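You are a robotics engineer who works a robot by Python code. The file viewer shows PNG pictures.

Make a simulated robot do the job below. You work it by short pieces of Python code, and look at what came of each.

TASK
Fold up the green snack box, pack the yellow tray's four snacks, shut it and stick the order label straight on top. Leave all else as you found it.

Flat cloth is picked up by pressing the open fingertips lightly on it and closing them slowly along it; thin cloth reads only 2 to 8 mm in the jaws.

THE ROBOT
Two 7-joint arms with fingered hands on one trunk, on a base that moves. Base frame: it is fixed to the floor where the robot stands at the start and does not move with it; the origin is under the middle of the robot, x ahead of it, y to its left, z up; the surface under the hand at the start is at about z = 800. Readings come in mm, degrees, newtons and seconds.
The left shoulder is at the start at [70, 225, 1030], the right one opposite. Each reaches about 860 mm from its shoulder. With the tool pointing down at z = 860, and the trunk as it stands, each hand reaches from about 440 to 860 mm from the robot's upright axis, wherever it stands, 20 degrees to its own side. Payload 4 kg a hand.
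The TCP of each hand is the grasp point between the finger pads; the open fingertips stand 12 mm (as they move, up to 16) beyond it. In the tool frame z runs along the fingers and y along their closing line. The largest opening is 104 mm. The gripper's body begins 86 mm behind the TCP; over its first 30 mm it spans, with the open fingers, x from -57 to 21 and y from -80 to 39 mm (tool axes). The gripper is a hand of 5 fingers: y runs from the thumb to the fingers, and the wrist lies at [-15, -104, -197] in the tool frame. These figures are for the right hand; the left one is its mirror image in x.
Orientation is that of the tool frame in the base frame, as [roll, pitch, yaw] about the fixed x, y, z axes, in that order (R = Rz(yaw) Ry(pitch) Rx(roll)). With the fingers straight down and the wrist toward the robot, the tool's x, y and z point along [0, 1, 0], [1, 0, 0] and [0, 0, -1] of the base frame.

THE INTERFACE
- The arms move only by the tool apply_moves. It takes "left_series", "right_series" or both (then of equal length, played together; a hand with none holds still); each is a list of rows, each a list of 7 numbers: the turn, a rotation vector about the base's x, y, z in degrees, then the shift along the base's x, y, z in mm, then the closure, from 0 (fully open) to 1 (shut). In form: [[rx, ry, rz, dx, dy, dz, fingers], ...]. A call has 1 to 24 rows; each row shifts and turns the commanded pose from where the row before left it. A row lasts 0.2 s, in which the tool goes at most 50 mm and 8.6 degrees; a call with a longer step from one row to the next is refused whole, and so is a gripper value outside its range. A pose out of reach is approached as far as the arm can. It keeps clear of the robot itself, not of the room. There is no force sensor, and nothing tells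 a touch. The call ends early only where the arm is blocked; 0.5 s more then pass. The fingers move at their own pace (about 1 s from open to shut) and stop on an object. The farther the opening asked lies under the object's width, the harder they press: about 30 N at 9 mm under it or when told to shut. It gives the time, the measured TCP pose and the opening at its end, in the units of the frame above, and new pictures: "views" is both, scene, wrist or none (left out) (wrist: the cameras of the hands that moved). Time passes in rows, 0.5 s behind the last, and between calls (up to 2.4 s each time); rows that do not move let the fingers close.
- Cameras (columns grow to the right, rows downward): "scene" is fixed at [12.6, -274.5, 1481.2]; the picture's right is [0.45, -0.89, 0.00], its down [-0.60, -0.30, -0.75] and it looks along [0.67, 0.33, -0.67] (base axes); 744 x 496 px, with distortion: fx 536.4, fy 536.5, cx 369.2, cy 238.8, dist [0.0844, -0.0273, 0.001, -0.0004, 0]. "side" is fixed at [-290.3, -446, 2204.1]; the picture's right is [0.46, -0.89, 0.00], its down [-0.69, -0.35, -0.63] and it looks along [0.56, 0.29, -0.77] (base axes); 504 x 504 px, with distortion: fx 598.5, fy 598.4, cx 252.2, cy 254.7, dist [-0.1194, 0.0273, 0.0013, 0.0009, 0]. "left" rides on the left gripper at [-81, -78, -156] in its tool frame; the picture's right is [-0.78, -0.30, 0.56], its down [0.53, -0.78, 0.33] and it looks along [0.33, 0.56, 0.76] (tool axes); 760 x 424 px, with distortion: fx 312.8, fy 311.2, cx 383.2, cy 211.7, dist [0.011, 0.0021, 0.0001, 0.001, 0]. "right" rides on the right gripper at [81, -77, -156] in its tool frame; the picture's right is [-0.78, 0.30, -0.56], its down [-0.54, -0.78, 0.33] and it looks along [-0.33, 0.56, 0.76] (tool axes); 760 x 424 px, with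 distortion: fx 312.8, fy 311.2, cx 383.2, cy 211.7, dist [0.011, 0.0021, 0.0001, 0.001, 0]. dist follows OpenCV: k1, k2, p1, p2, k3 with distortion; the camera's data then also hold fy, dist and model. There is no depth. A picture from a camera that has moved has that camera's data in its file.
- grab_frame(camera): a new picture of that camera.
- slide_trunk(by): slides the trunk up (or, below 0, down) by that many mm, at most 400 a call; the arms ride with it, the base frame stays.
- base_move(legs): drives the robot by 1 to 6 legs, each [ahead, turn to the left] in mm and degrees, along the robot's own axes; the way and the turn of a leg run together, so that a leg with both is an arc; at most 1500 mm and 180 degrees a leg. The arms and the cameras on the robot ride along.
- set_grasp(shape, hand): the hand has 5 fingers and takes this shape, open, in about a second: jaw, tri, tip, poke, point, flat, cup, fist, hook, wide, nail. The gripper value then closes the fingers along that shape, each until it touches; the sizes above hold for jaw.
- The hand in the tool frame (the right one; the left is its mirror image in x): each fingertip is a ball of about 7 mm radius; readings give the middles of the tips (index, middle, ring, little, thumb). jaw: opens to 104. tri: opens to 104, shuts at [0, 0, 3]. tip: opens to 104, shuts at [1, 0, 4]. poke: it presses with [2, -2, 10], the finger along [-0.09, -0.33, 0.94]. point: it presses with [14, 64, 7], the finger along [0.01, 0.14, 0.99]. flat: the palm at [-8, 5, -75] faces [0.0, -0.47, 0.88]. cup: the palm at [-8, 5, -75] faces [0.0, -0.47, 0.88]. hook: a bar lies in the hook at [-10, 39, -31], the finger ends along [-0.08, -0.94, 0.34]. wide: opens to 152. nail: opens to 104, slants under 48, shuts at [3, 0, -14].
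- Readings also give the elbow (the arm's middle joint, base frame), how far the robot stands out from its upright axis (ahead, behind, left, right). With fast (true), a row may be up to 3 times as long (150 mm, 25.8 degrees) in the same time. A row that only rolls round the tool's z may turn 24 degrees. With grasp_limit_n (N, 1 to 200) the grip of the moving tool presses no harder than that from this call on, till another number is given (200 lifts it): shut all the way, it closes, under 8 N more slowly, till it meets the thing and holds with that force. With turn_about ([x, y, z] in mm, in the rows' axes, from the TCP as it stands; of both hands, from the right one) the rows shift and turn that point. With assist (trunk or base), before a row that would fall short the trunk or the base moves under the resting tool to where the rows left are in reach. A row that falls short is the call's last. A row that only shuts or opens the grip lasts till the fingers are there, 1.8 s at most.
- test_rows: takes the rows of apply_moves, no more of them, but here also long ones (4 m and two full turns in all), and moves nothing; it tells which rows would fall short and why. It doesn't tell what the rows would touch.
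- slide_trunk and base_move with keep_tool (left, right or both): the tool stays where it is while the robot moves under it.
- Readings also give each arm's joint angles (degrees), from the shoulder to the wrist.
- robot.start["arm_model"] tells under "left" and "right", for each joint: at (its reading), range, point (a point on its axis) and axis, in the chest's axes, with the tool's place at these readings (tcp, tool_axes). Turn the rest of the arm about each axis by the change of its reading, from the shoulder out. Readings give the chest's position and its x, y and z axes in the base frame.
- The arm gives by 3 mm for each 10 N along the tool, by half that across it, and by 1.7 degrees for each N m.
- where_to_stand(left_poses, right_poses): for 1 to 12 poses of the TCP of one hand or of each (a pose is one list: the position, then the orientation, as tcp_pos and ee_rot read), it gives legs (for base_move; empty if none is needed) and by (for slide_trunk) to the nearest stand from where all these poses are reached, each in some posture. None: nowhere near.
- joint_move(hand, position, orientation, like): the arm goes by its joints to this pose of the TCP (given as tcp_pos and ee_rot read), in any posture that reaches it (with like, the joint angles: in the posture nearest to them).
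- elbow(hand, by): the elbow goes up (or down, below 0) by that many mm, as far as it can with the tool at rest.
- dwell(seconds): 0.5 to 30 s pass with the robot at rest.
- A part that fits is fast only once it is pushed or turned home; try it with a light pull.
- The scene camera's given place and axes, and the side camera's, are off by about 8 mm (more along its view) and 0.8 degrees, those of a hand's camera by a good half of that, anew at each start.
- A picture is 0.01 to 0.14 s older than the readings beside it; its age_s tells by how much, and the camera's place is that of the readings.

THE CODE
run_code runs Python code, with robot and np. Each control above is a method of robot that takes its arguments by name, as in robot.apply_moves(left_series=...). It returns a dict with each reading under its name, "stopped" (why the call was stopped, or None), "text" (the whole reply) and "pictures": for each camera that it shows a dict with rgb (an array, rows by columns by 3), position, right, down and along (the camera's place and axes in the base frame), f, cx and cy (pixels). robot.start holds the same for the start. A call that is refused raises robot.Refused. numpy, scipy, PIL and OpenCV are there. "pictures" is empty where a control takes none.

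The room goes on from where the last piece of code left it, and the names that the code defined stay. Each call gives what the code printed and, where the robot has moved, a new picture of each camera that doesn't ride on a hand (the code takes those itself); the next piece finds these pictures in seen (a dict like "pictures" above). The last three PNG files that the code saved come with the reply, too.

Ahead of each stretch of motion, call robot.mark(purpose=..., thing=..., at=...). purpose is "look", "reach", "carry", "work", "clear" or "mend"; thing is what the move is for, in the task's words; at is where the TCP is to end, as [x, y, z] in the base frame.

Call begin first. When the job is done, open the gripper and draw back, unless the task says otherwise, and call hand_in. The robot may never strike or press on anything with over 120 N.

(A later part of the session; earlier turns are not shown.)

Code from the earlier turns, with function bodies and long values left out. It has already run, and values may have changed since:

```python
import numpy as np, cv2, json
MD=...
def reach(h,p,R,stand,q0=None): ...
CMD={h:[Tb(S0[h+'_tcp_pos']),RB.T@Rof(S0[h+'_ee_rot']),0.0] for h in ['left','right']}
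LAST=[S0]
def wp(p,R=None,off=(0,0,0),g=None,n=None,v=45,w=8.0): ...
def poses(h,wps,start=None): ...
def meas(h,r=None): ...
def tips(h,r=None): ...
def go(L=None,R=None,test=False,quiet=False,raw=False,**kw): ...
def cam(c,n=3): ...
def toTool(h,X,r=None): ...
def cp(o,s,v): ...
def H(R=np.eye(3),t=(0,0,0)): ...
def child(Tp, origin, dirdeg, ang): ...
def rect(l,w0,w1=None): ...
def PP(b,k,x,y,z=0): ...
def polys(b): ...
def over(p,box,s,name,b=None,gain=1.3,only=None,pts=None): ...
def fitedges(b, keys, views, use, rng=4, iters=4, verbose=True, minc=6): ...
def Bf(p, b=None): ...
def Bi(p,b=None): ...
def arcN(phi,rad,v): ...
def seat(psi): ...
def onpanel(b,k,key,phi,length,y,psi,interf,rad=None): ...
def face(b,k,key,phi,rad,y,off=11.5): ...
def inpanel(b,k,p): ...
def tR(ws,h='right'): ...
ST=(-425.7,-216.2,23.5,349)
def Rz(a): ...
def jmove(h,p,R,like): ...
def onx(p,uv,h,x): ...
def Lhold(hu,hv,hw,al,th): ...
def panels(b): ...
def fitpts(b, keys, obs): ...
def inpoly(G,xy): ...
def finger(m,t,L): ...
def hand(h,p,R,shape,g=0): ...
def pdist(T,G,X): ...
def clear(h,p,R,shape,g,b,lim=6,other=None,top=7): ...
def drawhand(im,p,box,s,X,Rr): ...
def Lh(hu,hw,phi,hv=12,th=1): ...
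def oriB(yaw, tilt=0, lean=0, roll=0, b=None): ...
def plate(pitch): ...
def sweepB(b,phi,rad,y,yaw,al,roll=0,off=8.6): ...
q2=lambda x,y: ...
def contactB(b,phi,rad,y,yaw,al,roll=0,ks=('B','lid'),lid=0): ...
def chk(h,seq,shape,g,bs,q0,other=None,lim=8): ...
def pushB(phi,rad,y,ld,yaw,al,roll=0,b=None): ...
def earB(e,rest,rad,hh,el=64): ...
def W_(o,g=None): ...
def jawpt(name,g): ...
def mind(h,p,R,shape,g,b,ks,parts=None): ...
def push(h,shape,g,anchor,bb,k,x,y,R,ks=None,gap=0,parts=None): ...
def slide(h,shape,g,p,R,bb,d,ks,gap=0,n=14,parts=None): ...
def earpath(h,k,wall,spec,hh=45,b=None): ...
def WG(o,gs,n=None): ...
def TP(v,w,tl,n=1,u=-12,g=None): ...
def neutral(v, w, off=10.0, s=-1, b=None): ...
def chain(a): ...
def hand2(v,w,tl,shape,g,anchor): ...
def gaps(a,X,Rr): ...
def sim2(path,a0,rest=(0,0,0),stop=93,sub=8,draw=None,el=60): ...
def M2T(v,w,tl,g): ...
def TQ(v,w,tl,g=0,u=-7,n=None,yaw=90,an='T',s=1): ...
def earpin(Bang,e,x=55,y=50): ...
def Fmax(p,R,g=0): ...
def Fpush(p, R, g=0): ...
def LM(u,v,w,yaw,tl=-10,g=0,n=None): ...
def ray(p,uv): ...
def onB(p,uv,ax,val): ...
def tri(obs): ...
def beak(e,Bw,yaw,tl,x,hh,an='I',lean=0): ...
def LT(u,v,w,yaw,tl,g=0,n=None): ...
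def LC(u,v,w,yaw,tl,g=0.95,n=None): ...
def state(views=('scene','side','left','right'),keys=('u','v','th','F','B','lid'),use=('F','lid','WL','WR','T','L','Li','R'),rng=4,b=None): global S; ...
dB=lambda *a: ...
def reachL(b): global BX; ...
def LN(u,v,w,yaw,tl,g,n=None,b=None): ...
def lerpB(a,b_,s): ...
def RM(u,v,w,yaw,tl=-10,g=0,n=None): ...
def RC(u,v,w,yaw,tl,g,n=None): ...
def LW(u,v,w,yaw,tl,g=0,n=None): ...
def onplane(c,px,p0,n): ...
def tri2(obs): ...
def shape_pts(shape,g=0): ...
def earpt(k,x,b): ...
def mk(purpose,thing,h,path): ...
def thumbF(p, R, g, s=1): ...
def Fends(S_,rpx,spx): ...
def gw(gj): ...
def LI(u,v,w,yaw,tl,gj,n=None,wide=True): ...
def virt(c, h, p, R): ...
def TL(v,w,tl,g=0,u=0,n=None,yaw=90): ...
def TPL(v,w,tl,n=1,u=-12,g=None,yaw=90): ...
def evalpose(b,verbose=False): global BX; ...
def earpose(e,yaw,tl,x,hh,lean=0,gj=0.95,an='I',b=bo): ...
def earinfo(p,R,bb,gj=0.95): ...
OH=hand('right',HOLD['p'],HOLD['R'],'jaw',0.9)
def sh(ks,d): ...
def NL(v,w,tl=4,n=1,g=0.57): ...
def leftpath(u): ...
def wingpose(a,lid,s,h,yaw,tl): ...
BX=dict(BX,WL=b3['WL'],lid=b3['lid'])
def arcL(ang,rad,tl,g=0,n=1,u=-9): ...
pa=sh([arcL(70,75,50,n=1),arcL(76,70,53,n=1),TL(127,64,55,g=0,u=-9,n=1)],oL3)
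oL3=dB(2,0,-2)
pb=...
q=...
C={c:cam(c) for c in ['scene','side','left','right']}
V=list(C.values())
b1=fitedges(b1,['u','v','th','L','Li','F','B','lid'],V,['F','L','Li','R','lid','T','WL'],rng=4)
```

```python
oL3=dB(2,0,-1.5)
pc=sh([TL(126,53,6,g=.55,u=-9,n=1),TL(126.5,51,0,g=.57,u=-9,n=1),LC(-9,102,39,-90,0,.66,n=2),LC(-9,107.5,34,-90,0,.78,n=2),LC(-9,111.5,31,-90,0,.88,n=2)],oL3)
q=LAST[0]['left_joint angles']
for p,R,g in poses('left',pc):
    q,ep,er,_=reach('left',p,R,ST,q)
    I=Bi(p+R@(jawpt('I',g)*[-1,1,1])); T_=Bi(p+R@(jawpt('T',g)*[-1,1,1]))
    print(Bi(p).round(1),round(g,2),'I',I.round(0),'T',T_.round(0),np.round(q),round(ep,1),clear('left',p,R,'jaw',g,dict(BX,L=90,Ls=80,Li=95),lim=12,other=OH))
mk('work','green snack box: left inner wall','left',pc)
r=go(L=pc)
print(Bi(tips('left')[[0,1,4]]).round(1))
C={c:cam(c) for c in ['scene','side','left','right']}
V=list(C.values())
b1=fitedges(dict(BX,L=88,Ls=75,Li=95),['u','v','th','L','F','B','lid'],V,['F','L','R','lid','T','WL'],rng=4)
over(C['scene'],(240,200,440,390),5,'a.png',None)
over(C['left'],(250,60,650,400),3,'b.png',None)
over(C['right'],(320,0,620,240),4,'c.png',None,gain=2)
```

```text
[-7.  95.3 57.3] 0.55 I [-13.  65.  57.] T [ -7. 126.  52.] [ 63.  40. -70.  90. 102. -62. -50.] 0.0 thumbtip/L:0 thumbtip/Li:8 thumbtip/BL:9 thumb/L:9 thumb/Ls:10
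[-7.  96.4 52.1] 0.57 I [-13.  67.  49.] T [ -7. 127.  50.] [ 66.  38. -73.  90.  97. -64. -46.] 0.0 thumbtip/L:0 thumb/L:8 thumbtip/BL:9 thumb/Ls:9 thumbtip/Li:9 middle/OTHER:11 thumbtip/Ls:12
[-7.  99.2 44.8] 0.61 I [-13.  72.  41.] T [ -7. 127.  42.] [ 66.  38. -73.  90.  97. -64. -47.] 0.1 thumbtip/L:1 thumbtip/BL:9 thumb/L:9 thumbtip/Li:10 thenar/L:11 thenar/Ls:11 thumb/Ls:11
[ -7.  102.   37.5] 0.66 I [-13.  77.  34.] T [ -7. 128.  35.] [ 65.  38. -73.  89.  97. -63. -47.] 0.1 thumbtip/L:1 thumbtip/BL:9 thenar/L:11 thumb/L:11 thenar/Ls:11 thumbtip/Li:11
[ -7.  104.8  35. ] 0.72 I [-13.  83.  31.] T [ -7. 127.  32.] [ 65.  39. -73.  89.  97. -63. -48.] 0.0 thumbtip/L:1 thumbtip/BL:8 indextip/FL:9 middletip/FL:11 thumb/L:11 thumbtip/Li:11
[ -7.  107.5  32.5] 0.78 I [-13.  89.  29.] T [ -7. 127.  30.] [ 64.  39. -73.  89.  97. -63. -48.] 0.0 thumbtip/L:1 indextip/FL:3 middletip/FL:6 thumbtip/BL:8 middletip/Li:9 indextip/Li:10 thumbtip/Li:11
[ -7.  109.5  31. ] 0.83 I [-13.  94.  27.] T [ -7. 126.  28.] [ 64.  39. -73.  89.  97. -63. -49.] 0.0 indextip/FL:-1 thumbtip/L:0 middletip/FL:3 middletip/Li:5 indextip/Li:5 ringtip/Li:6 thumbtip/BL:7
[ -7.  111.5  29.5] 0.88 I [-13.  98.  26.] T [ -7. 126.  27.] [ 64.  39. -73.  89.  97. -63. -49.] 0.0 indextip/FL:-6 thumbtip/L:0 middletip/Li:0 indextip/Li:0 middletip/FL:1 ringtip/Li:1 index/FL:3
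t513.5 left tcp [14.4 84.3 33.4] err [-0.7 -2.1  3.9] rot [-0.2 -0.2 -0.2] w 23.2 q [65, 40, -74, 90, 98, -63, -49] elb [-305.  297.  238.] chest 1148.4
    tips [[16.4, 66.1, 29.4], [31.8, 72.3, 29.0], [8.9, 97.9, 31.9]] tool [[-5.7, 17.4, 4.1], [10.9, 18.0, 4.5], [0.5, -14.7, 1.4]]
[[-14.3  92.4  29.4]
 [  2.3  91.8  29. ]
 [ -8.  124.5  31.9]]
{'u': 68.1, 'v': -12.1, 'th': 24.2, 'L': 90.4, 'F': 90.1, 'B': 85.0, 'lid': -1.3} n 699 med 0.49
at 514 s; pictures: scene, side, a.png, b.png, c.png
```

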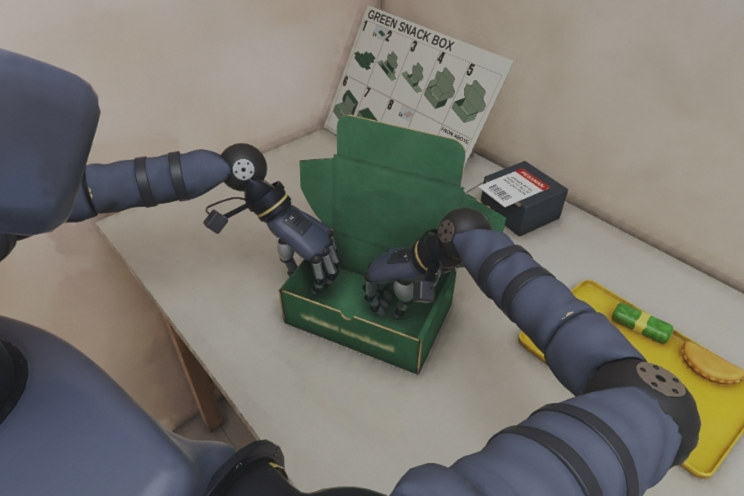

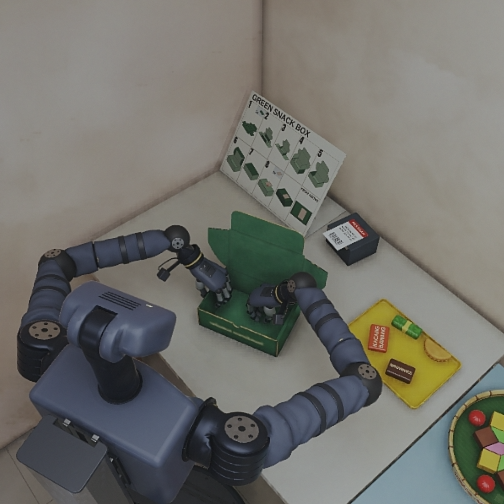

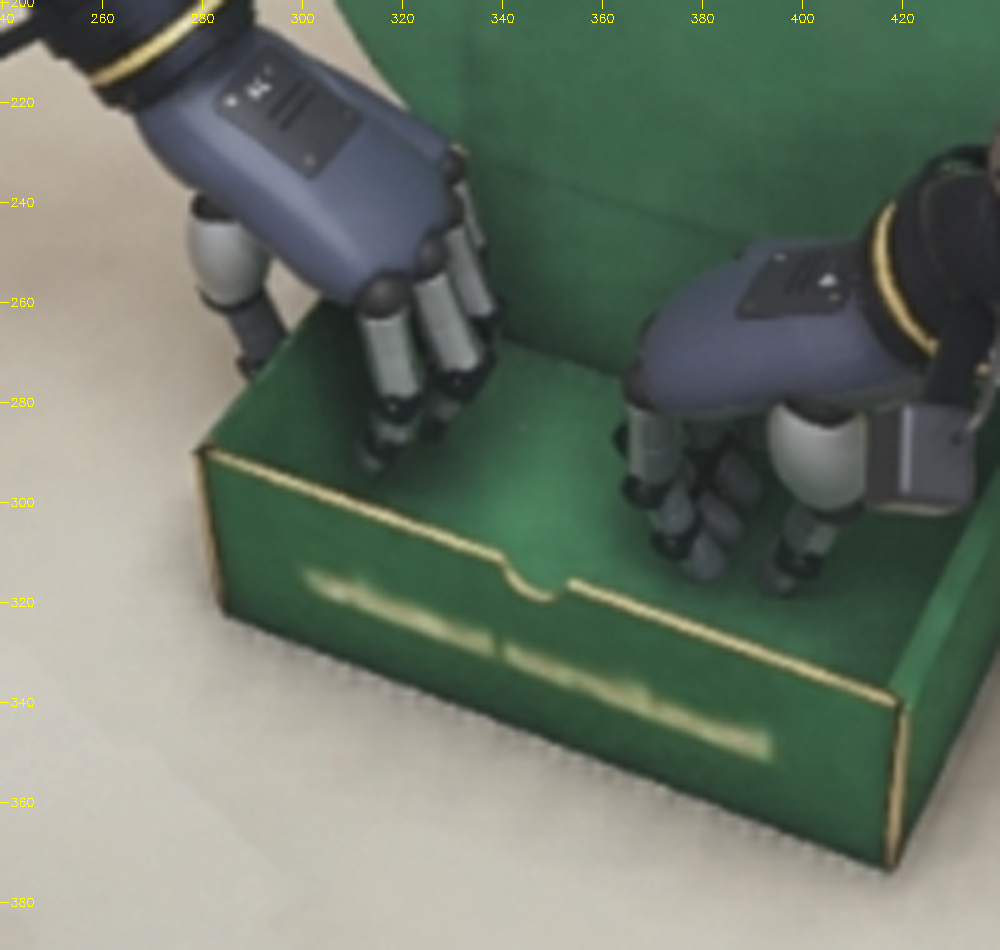

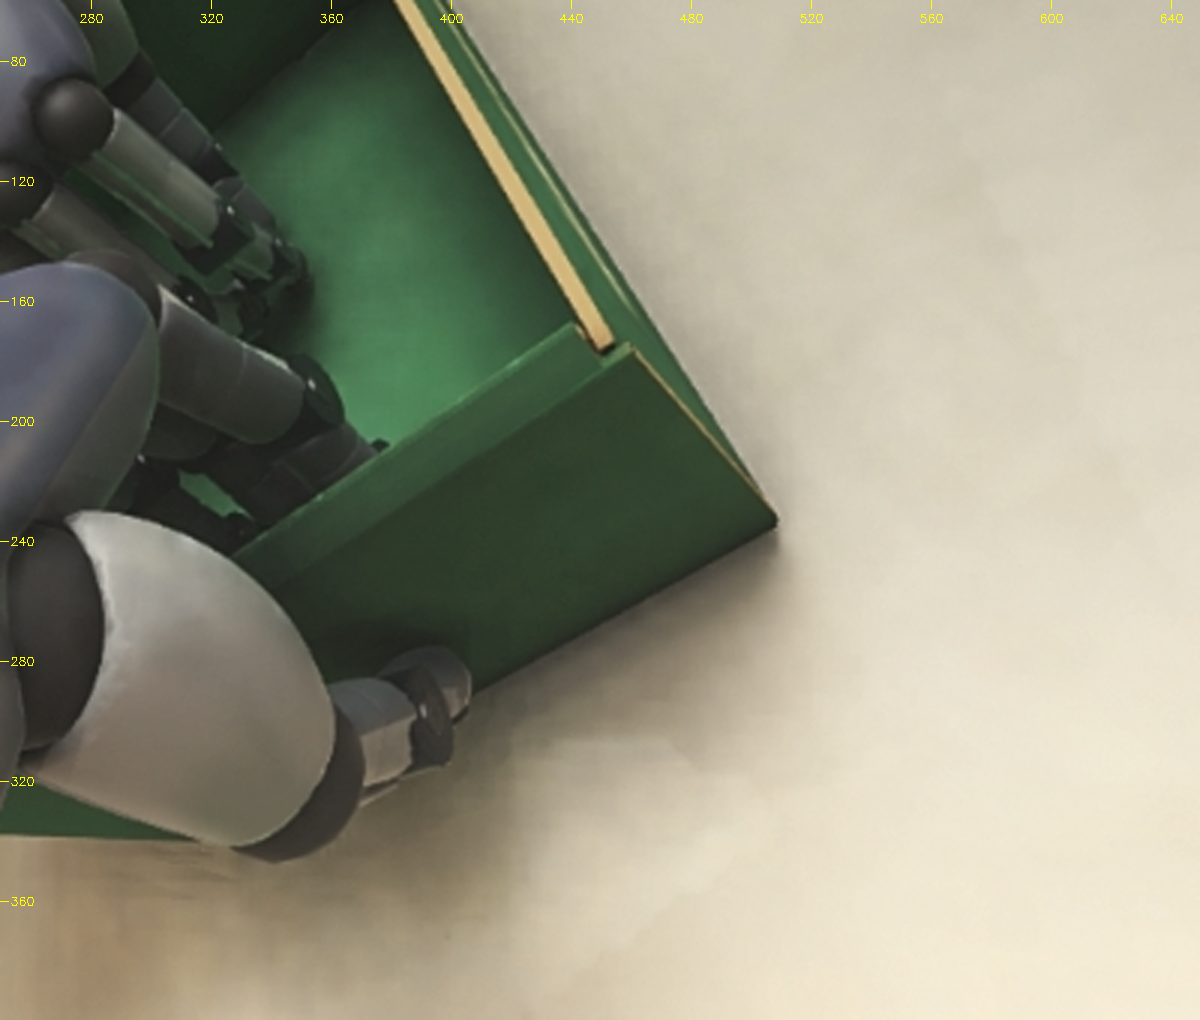

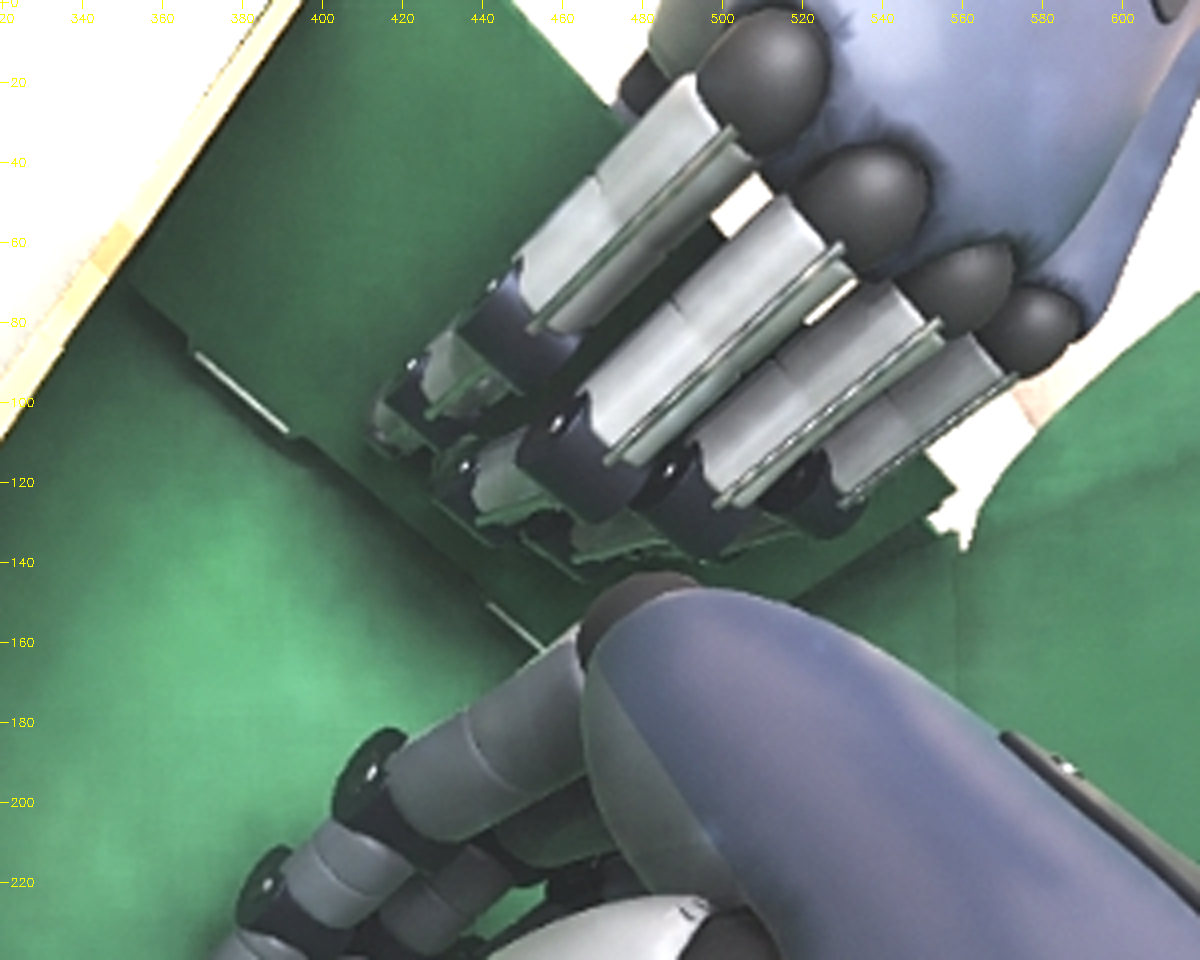

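```python
BX.update(u=68.0,v=-12.1,th=24.2,L=90,Ls=65,Li=112)
print(MD['right']['rg'])
pL=Bf((-8,114.5,27)); RL=oriB(-90,0)
LH=hand('left',pL,RL,'jaw',0.95)
def RI(u,v,w,yaw,tl,g,n=None,lean=0): return wp(Bf((u,v,w)),oriB(yaw,tl,lean),off=jawpt('I',g),g=g,n=n,v=48,w=8.4)
q0=LAST[0]['right_joint angles']
for yaw in (0,15,30):
  for tl in (15,25,35):
    for g in (0.5,0.75):
        p,R,_=poses('right',[RI(-48,112,89,yaw,tl,g)])[-1]
        q,ep,er,pts=reach('right',p,R,ST,q0)
        print(yaw,tl,g,np.round(q).astype(int),round(ep,1),round(er,1),'T',Bi(p+R@jawpt('T',g)).round(0),clear('right',p,R,'jaw',g,BX,lim=10,other=LH,top=5))
```

```text
[[ -66.  170.]
 [ -23.  147.]
 [-147.  147.]
 [   2.  144.]
 [-164.  164.]
 [-115.  115.]
 [-172.  172.]]
0 15 0.5 [  55    2  -81  111    3 -109   82] 0.0 0.0 T [-113.  106.   73.] middle/OTHER:-13 middletip/OTHER:-12 ring/OTHER:-5 ringtip/OTHER:-5 indextip/Ls:-4
0 15 0.75 [  56    2  -80  110    5 -108   81] 0.0 0.0 T [-88. 106.  79.] middle/OTHER:-16 middletip/OTHER:-13 ring/OTHER:-8 ringtip/OTHER:-8 index/OTHER:-7
0 25 0.5 [  43    2  -80  112  -19 -106   74] 0.0 0.0 T [-109.  106.   62.] middletip/OTHER:-9 middle/OTHER:-9 indextip/Ls:-4 indextip/Li:-4 ring/OTHER:-2
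0 25 0.75 [  45    2  -79  111  -16 -105   74] 0.0 0.0 T [-85. 106.  73.] middle/OTHER:-12 middletip/OTHER:-11 indextip/Ls:-4 indextip/Li:-4 ring/OTHER:-4
0 35 0.5 [ 30   1 -77 111 -40 -96  67] 0.0 0.0 T [-103.  106.   52.] middletip/OTHER:-7 middle/OTHER:-7 indextip/Ls:-4 indextip/Li:-4 indextip/L:1
0 35 0.75 [ 33   1 -76 110 -38 -96  67] 0.1 0.0 T [-82. 106.  66.] middletip/OTHER:-8 middle/OTHER:-8 thumbtip/F:-4 indextip/Ls:-4 indextip/Li:-4
15 15 0.5 [ 56  11 -80 117   9 -95  73] 0.0 0.0 T [-109.   89.   73.] middle/OTHER:-17 middletip/OTHER:-15 ring/OTHER:-14 ringtip/OTHER:-14 indextip/Ls:-4
15 15 0.75 [ 58  10 -80 115  10 -94  73] 0.0 0.0 T [-85.  96.  79.] middle/OTHER:-21 middletip/OTHER:-16 ring/OTHER:-16 ringtip/OTHER:-16 index/OTHER:-6
15 25 0.5 [ 43  11 -77 119 -12 -91  66] 0.0 0.0 T [-105.   90.   62.] middletip/OTHER:-13 middle/OTHER:-13 ring/OTHER:-10 ringtip/OTHER:-10 indextip/Ls:-4
15 25 0.75 [ 45  11 -77 118 -10 -90  66] 0.0 0.0 T [-83.  97.  73.] middle/OTHER:-16 middletip/OTHER:-15 ring/OTHER:-13 ringtip/OTHER:-13 indextip/Ls:-4
15 35 0.5 [ 28  11 -71 119 -31 -79  60] 0.0 0.0 T [-100.   92.   52.] middletip/OTHER:-11 middle/OTHER:-11 ringtip/OTHER:-7 ring/OTHER:-6 indextip/Ls:-4
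15 35 0.75 [ 30  10 -71 118 -29 -79  60] 0.1 0.0 T [-79.  97.  66.] middletip/OTHER:-12 middle/OTHER:-12 ring/OTHER:-9 ringtip/OTHER:-9 thumbtip/F:-6
30 15 0.5 [ 58  19 -80 120  17 -79  63] 0.0 0.0 T [-101.   74.   73.] ring/OTHER:-22 ringtip/OTHER:-22 middle/OTHER:-20 middletip/OTHER:-16 littletip/OTHER:-10
30 15 0.75 [ 60  18 -79 117  18 -78  63] 0.0 0.0 T [-79.  87.  79.] middle/OTHER:-23 ring/OTHER:-23 ringtip/OTHER:-23 middletip/OTHER:-16 littletip/OTHER:-11
30 25 0.5 [ 44  20 -74 122  -1 -73  57] 0.0 0.0 T [-98.  76.  62.] ring/OTHER:-18 ringtip/OTHER:-18 middle/OTHER:-16 middletip/OTHER:-15 littletip/OTHER:-7
30 25 0.75 [ 46  19 -74 120   1 -73  57] 0.0 0.0 T [-77.  88.  73.] ring/OTHER:-20 ringtip/OTHER:-20 middle/OTHER:-19 middletip/OTHER:-16 littletip/OTHER:-9
30 35 0.5 [ 27  19 -65 122 -16 -61  50] 0.0 0.0 T [-93.  79.  52.] ringtip/OTHER:-16 ring/OTHER:-15 middletip/OTHER:-14 middle/OTHER:-14 littletip/OTHER:-5
30 35 0.75 [ 30  18 -65 121 -15 -62  50] 0.1 0.0 T [-74.  90.  66.] ringtip/OTHER:-18 ring/OTHER:-17 middletip/OTHER:-15 middle/OTHER:-15 littletip/OTHER:-7
at 514 s; pictures: none, as the robot has not moved
```

```python
pd=[LC(-3,114.5,27.5,-90,0,.94,n=2),LC(0,116,25,-90,0,1,n=2),LC(0,116,25,-90,0,1,n=2)]
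mk('work','green snack box: left inner wall','left',pd)
r=go(L=pd,grasp_limit_n=22)
print(Bi(tips('left')[[0,1,4]]).round(1))
C={c:cam(c) for c in ['scene','side','left','right']}
V=list(C.values())
b1=fitedges(dict(BX,L=90,Ls=75,Li=105),['u','v','th','L','F','B','lid'],V,['F','L','R','lid','T','WL'],rng=4)
over(C['scene'],(240,200,440,390),5,'a.png',None)
over(C['left'],(250,60,650,400),3,'b.png',None)
over(C['right'],(320,0,620,240),4,'c.png',b1,gain=2,only=['s0','s1'])
```

```text
t515.5 left tcp [16.1 90.8 30.2] err [-4.3 -2.9  5.2] rot [-0.2  0.1 -0.5] w 13.8 q [64, 39, -73, 88, 99, -64, -51] elb [-303.  294.  235.] chest 1147.4
    tips [[14.9, 77.8, 25.7], [30.7, 84.2, 27.7], [10.4, 99.1, 29.4]] tool [[-6.3, 11.4, 4.5], [10.7, 11.9, 2.5], [-1.9, -9.9, 0.8]]
[[-11.6 103.8  25.7]
 [  5.4 103.1  27.7]
 [ -7.  125.   29.4]]
{'u': 69.3, 'v': -11.2, 'th': 23.3, 'L': 90.2, 'F': 88.5, 'B': 85.8, 'lid': -1.8} n 690 med 0.32
at 516 s; pictures: scene, side, a.png, b.png, c.png
```

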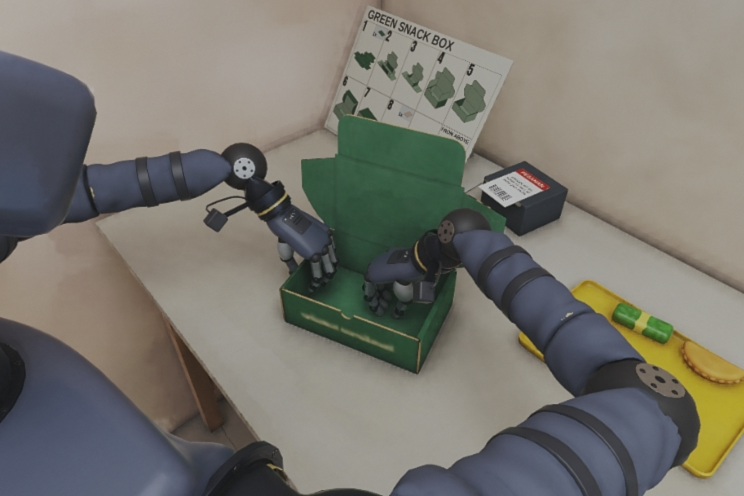

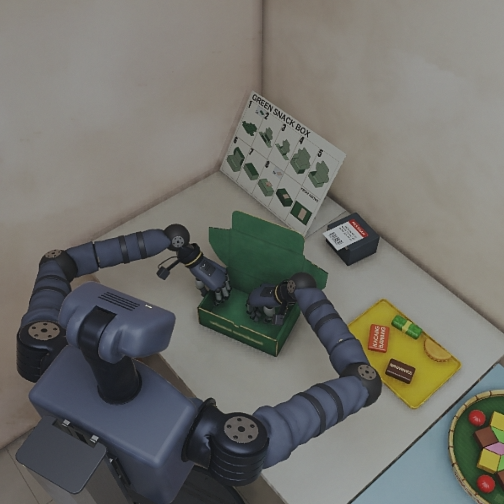

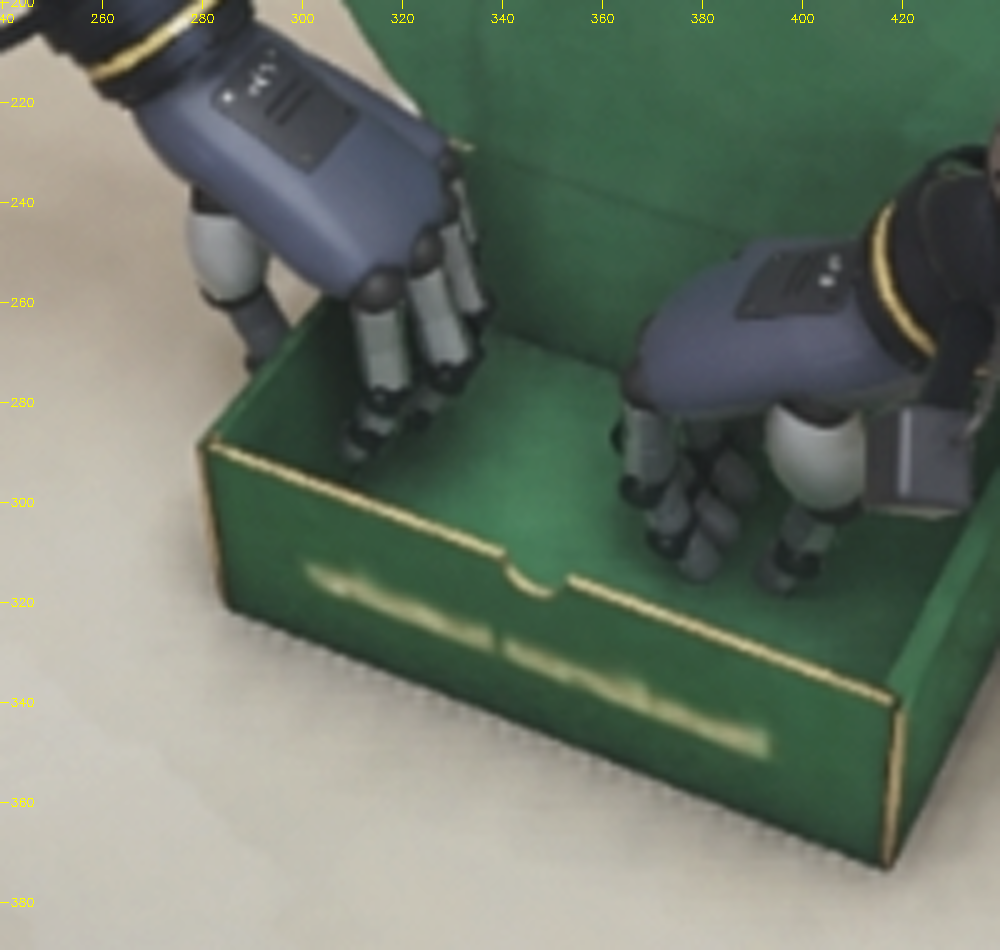

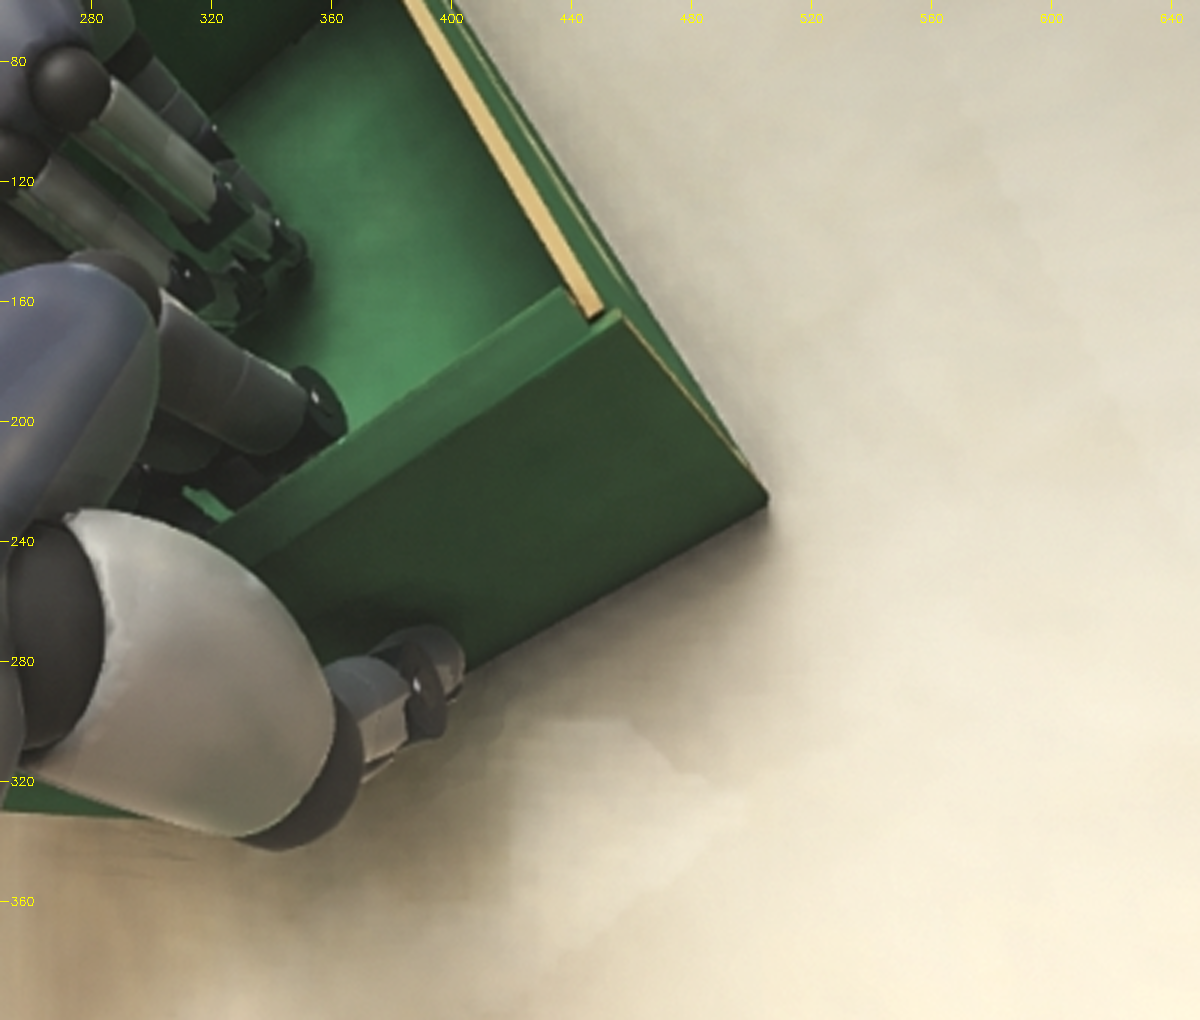

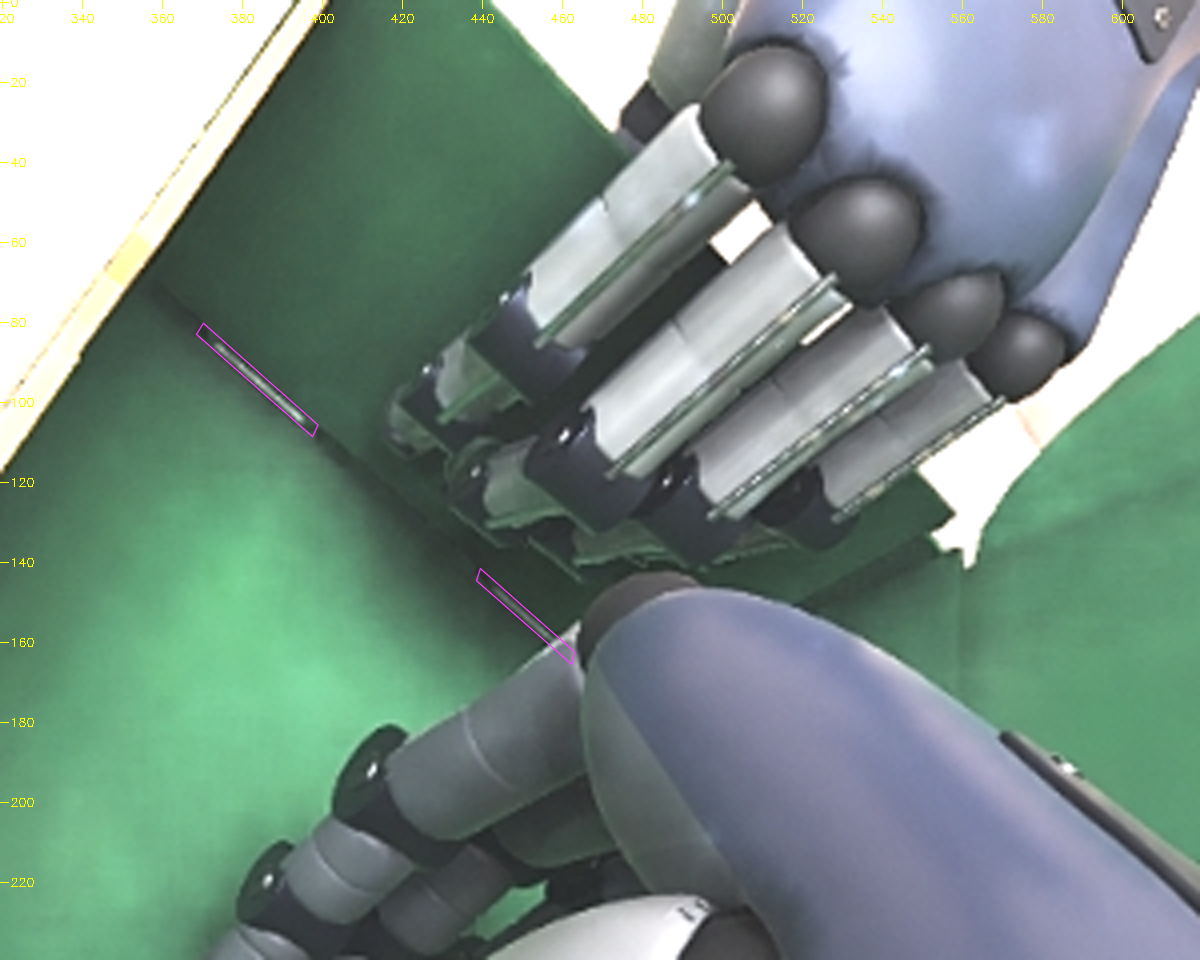

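```python
BX.update(u=69.2,v=-11.3,th=23.4,L=90,F=89,B=85.5,FL=90,BL=90)
print('L meas',Bi(meas('left',LAST[0])[0]).round(1),'cmd',Bi(CMD['left'][0]).round(1))
pL=Bf((-3.5,114.5,29)); RL=oriB(-90,0)
LH=hand('left',pL,RL,'jaw',0.92)
print(sorted(set(LH[0])))
pr=[RC(4,-35,45,90,0,.85,n=1),RC(-4,-30,88,83,3,.8,n=1),RC(-25,-12,112,66,9,.72,n=None),RC(-62,25,120,36,19,.6),RI(-72,92,112,8,30,.5),RI(-55,111,98,-4,34,.5)]
q=LAST[0]['right_joint angles']
for p,R,g in poses('right',pr):
    q,ep,er,_=reach('right',p,R,ST,q)
    print(Bi(p).round(0),round(g,2),np.round(q).astype(int),round(ep,1),clear('right',p,R,'jaw',g,BX,lim=12,other=LH,top=4))
go(R=pr,test=True)
for w_ in (89,84):
  for yaw,tl,g in ((-4,34,.5),(-8,34,.5),(-8,38,.5),(-4,34,.35)):
    p,R,g=poses('right',[RI(-52,112,w_,yaw,tl,g)])[-1]
    qq,ep,er,_=reach('right',p,R,ST,q)
    print(w_,yaw,tl,g,np.round(qq).astype(int),clear('right',p,R,'jaw',g,BX,lim=10,other=LH,top=8))
```

```text
L meas [ -8.2 114.8  30.2] cmd [ -3.  115.7  25. ]
[np.str_('camera'), np.str_('flange'), np.str_('index'), np.str_('indextip'), np.str_('little'), np.str_('littletip'), np.str_('middle'), np.str_('middletip'), np.str_('palm'), np.str_('ring'), np.str_('ringtip'), np.str_('thenar'), np.str_('thumb'), np.str_('thumbtip'), np.str_('wrist')]
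[  4. -35.  45.] 0.85 [ 72  31 -81  84 100 -59 -46] 0.0 
[ -4. -30.  88.] 0.8 [ 74  35 -80  92  98 -56 -33] 0.0 
[-11. -24.  96.] 0.77 [ 75  38 -81  98  93 -52 -24] 0.0 
[-18. -18. 104.] 0.75 [ 75  39 -82 103  87 -48 -12] 0.0 
[-25. -12. 112.] 0.72 [ 76  41 -82 108  79 -45   0] 0.0 
[-34.  -3. 114.] 0.69 [ 75  41 -83 114  64 -45  19] 0.0 
[-44.   6. 116.] 0.66 [ 72  41 -82 119  48 -49  36] 0.0 
[-53.  16. 118.] 0.63 [ 68  39 -80 124  35 -57  49] 0.1 
[-62.  25. 120.] 0.6 [ 64  35 -79 127  24 -66  60] 0.1 
[-73.  39. 115.] 0.57 [ 61  30 -81 129  13 -77  67] 0.1 
[-83.  53. 109.] 0.55 [ 58  23 -83 129   3 -87  73] 0.1 
[-92.  67. 104.] 0.53 [ 55  16 -86 127  -6 -97  77] 0.0 
[-101.   82.   99.] 0.5 [  53   10  -89  123  -14 -106   81] 0.0 
[-93.  94.  90.] 0.5 [  52    4  -91  117  -18 -110   83] 0.0 
[-85. 107.  82.] 0.5 [  51   -1  -92  109  -22 -113   86] 0.0 indextip/Ls:5 indextip/Li:5 middle/OTHER:6 middletip/OTHER:6
15 rows; every row is in reach
right fingertips at the last pose, as now bent (base frame): [[462.0, 101.0, 887.0], [461.0, 84.0, 887.0], [458.0, 67.0, 891.0], [452.0, 53.0, 902.0], [440.0, 95.0, 874.0]]
89 -4 34 0.5 [  50    0  -92  108  -22 -111   87] indextip/Ls:-4 indextip/Li:-4 indextip/L:1 middle/OTHER:3 middletip/OTHER:3 indextip/FL:5 middletip/Ls:9 middletip/Li:9
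89 -8 34 0.5 [  50   -3  -91  105  -23 -115   87] indextip/Ls:-4 indextip/Li:-4 indextip/L:1 middle/OTHER:4 middletip/OTHER:4 indextip/FL:5 middletip/Ls:9 middletip/Li:9
89 -8 38 0.5 [  50   -3  -94  104  -27 -115   89] indextip/Ls:-4 indextip/Li:-4 indextip/L:1 indextip/FL:5 middle/OTHER:5 middletip/OTHER:5 middletip/Ls:9 middletip/Li:9
89 -4 34 0.35 [  50   -1  -93  108  -23 -112   87] indextip/Ls:-4 indextip/Li:-4 indextip/L:1 indextip/FL:5 middle/OTHER:5 middletip/OTHER:5 middletip/Ls:9 middletip/Li:9
84 -4 34 0.5 [  50    0  -92  107  -22 -111   87] indextip/Ls:-8 indextip/Li:-8 indextip/L:-2 indextip/FL:0 middle/OTHER:4 middletip/OTHER:4 index/Ls:8 index/Li:8
84 -8 34 0.5 [  49   -3  -92  104  -23 -114   88] indextip/Ls:-8 indextip/Li:-8 indextip/L:-2 indextip/FL:0 middle/OTHER:5 middletip/OTHER:5 index/Ls:8 index/Li:8
84 -8 38 0.5 [  49   -3  -95  103  -27 -114   89] indextip/Ls:-8 indextip/Li:-8 indextip/L:-2 indextip/FL:0 middle/OTHER:6 middletip/OTHER:6 index/Ls:8 index/Li:8
84 -4 34 0.35 [  49    0  -93  107  -23 -112   88] indextip/Ls:-8 indextip/Li:-8 indextip/L:-2 indextip/FL:0 middle/OTHER:5 middletip/OTHER:5 index/Ls:8 index/Li:8
at 516 s; pictures: scene, side
```

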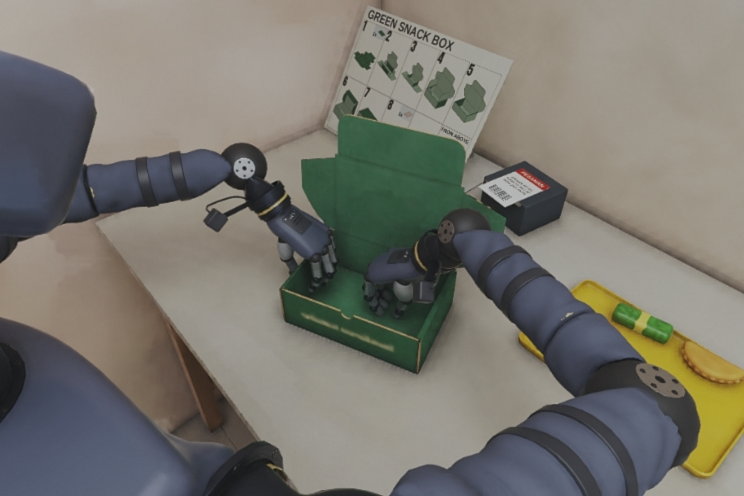

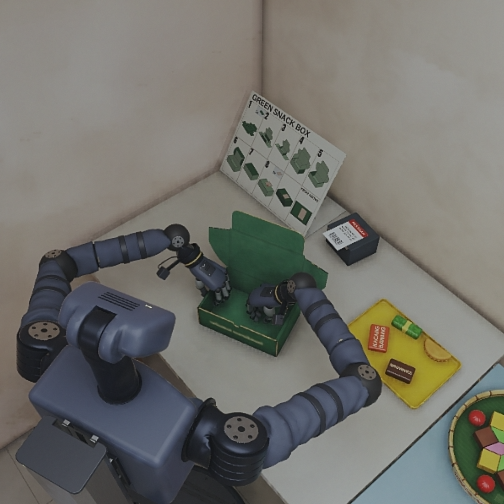

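```python
pr=[RC(5,-34,2,90,0,.9,n=1),RC(4,-35,45,90,0,.85,n=1),RC(-4,-30,88,83,3,.8,n=1),RC(-25,-12,112,66,9,.72,n=None),RC(-60,25,120,38,19,.6),RI(-68,90,113,13,30,.48),RI(-54,111,98,4,34,.45)]
pr[0]=wp(CMD['right'][0]+[0,0,2],n=1)
q=LAST[0]['right_joint angles']
for p,R,g in poses('right',pr)[-5:]:
    q,ep,er,_=reach('right',p,R,ST,q)
    print(Bi(p).round(0),round(g,2),np.round(q).astype(int),round(ep,1),clear('right',p,R,'jaw',g,BX,lim=12,other=LH,top=4))
mk('reach','green snack box: top of the left wall','right',pr)
r=go(L=[LC(-3,115,27,-90,0,.92,n=1)],R=pr)
print('L',Bi(tips('left')[[0,1,4]]).round(1)); print('R',Bi(tips('right')[[0,1,4]]).round(1))
C={c:cam(c) for c in ['scene','side','left','right']}
V=list(C.values())
b1=fitedges(dict(BX,L=90,Ls=75,Li=105),['u','v','th','F','B','lid'],V,['F','L','R','lid','T','WL','WR'],rng=4)
over(C['scene'],(240,200,440,390),5,'a.png',b1,only=['F','L','R'])
over(C['left'],(250,60,650,400),3,'b.png',b1,only=['Ls'])
over(C['right'],(200,0,700,340),3,'c.png',b1,gain=1.6,only=['Ls'])
```

```text
[-79.  51. 110.] 0.54 [ 49  24 -74 129   2 -82  62] 0.0 
[-88.  64. 104.] 0.51 [ 46  19 -77 128  -8 -90  66] 0.0 
[-97.  77.  99.] 0.48 [ 44  13 -81 126 -18 -96  69] 0.0 
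[-91.  90.  90.] 0.46 [ 43   9 -83 120 -24 -99  72] 0.0 middle/OTHER:10 middletip/OTHER:10
[-85. 103.  81.] 0.45 [  42    5  -84  114  -29 -101   75] 0.0 middle/OTHER:3 middletip/OTHER:3 indextip/Ls:5 indextip/Li:5
t519.2 left tcp [20.9 91.9 29.4] err [ 0.1 -1.2  2.4] rot [-0.2  0.   0.2] w 9.5 q [64, 39, -73, 87, 98, -64, -51] elb [-301.  295.  236.] chest 1149.8
    tips [[19.8, 82.3, 25.0], [35.2, 86.9, 24.9], [14.9, 103.9, 27.7]] tool [[-4.8, 8.3, 4.4], [11.2, 10.3, 4.5], [-0.7, -13.4, 1.7]]
t519.2 right tcp [-49.5  47.5  82.3] err [ 0.1 -1.8  1.3] rot [ 0.2 -0.1 -0.1] w 56.1 q [49, 6, -90, 115, -23, -105, 82] elb [ -37. -303.  133.] chest 1149.8
    tips [[-24.3, 66.8, 99.7], [-15.8, 52.0, 99.5], [-75.3, 35.2, 59.6]] tool [[5.6, 35.6, 3.2], [-11.4, 36.2, 3.8], [0.9, -36.4, 2.7]]
L [[ -8.2 105.6  25. ]
 [  7.8 103.6  24.9]
 [ -4.1 127.3  27.7]]
R [[ -54.8  108.8   99.7]
 [ -52.8   91.9   99.5]
 [-114.2  100.1   59.6]]
{'u': 77.6, 'v': -4.8, 'th': 25.3, 'F': 88.8, 'B': 84.9, 'lid': -0.5} n 781 med 0.49
at 519 s; pictures: scene, side, a.png, b.png, c.png
```

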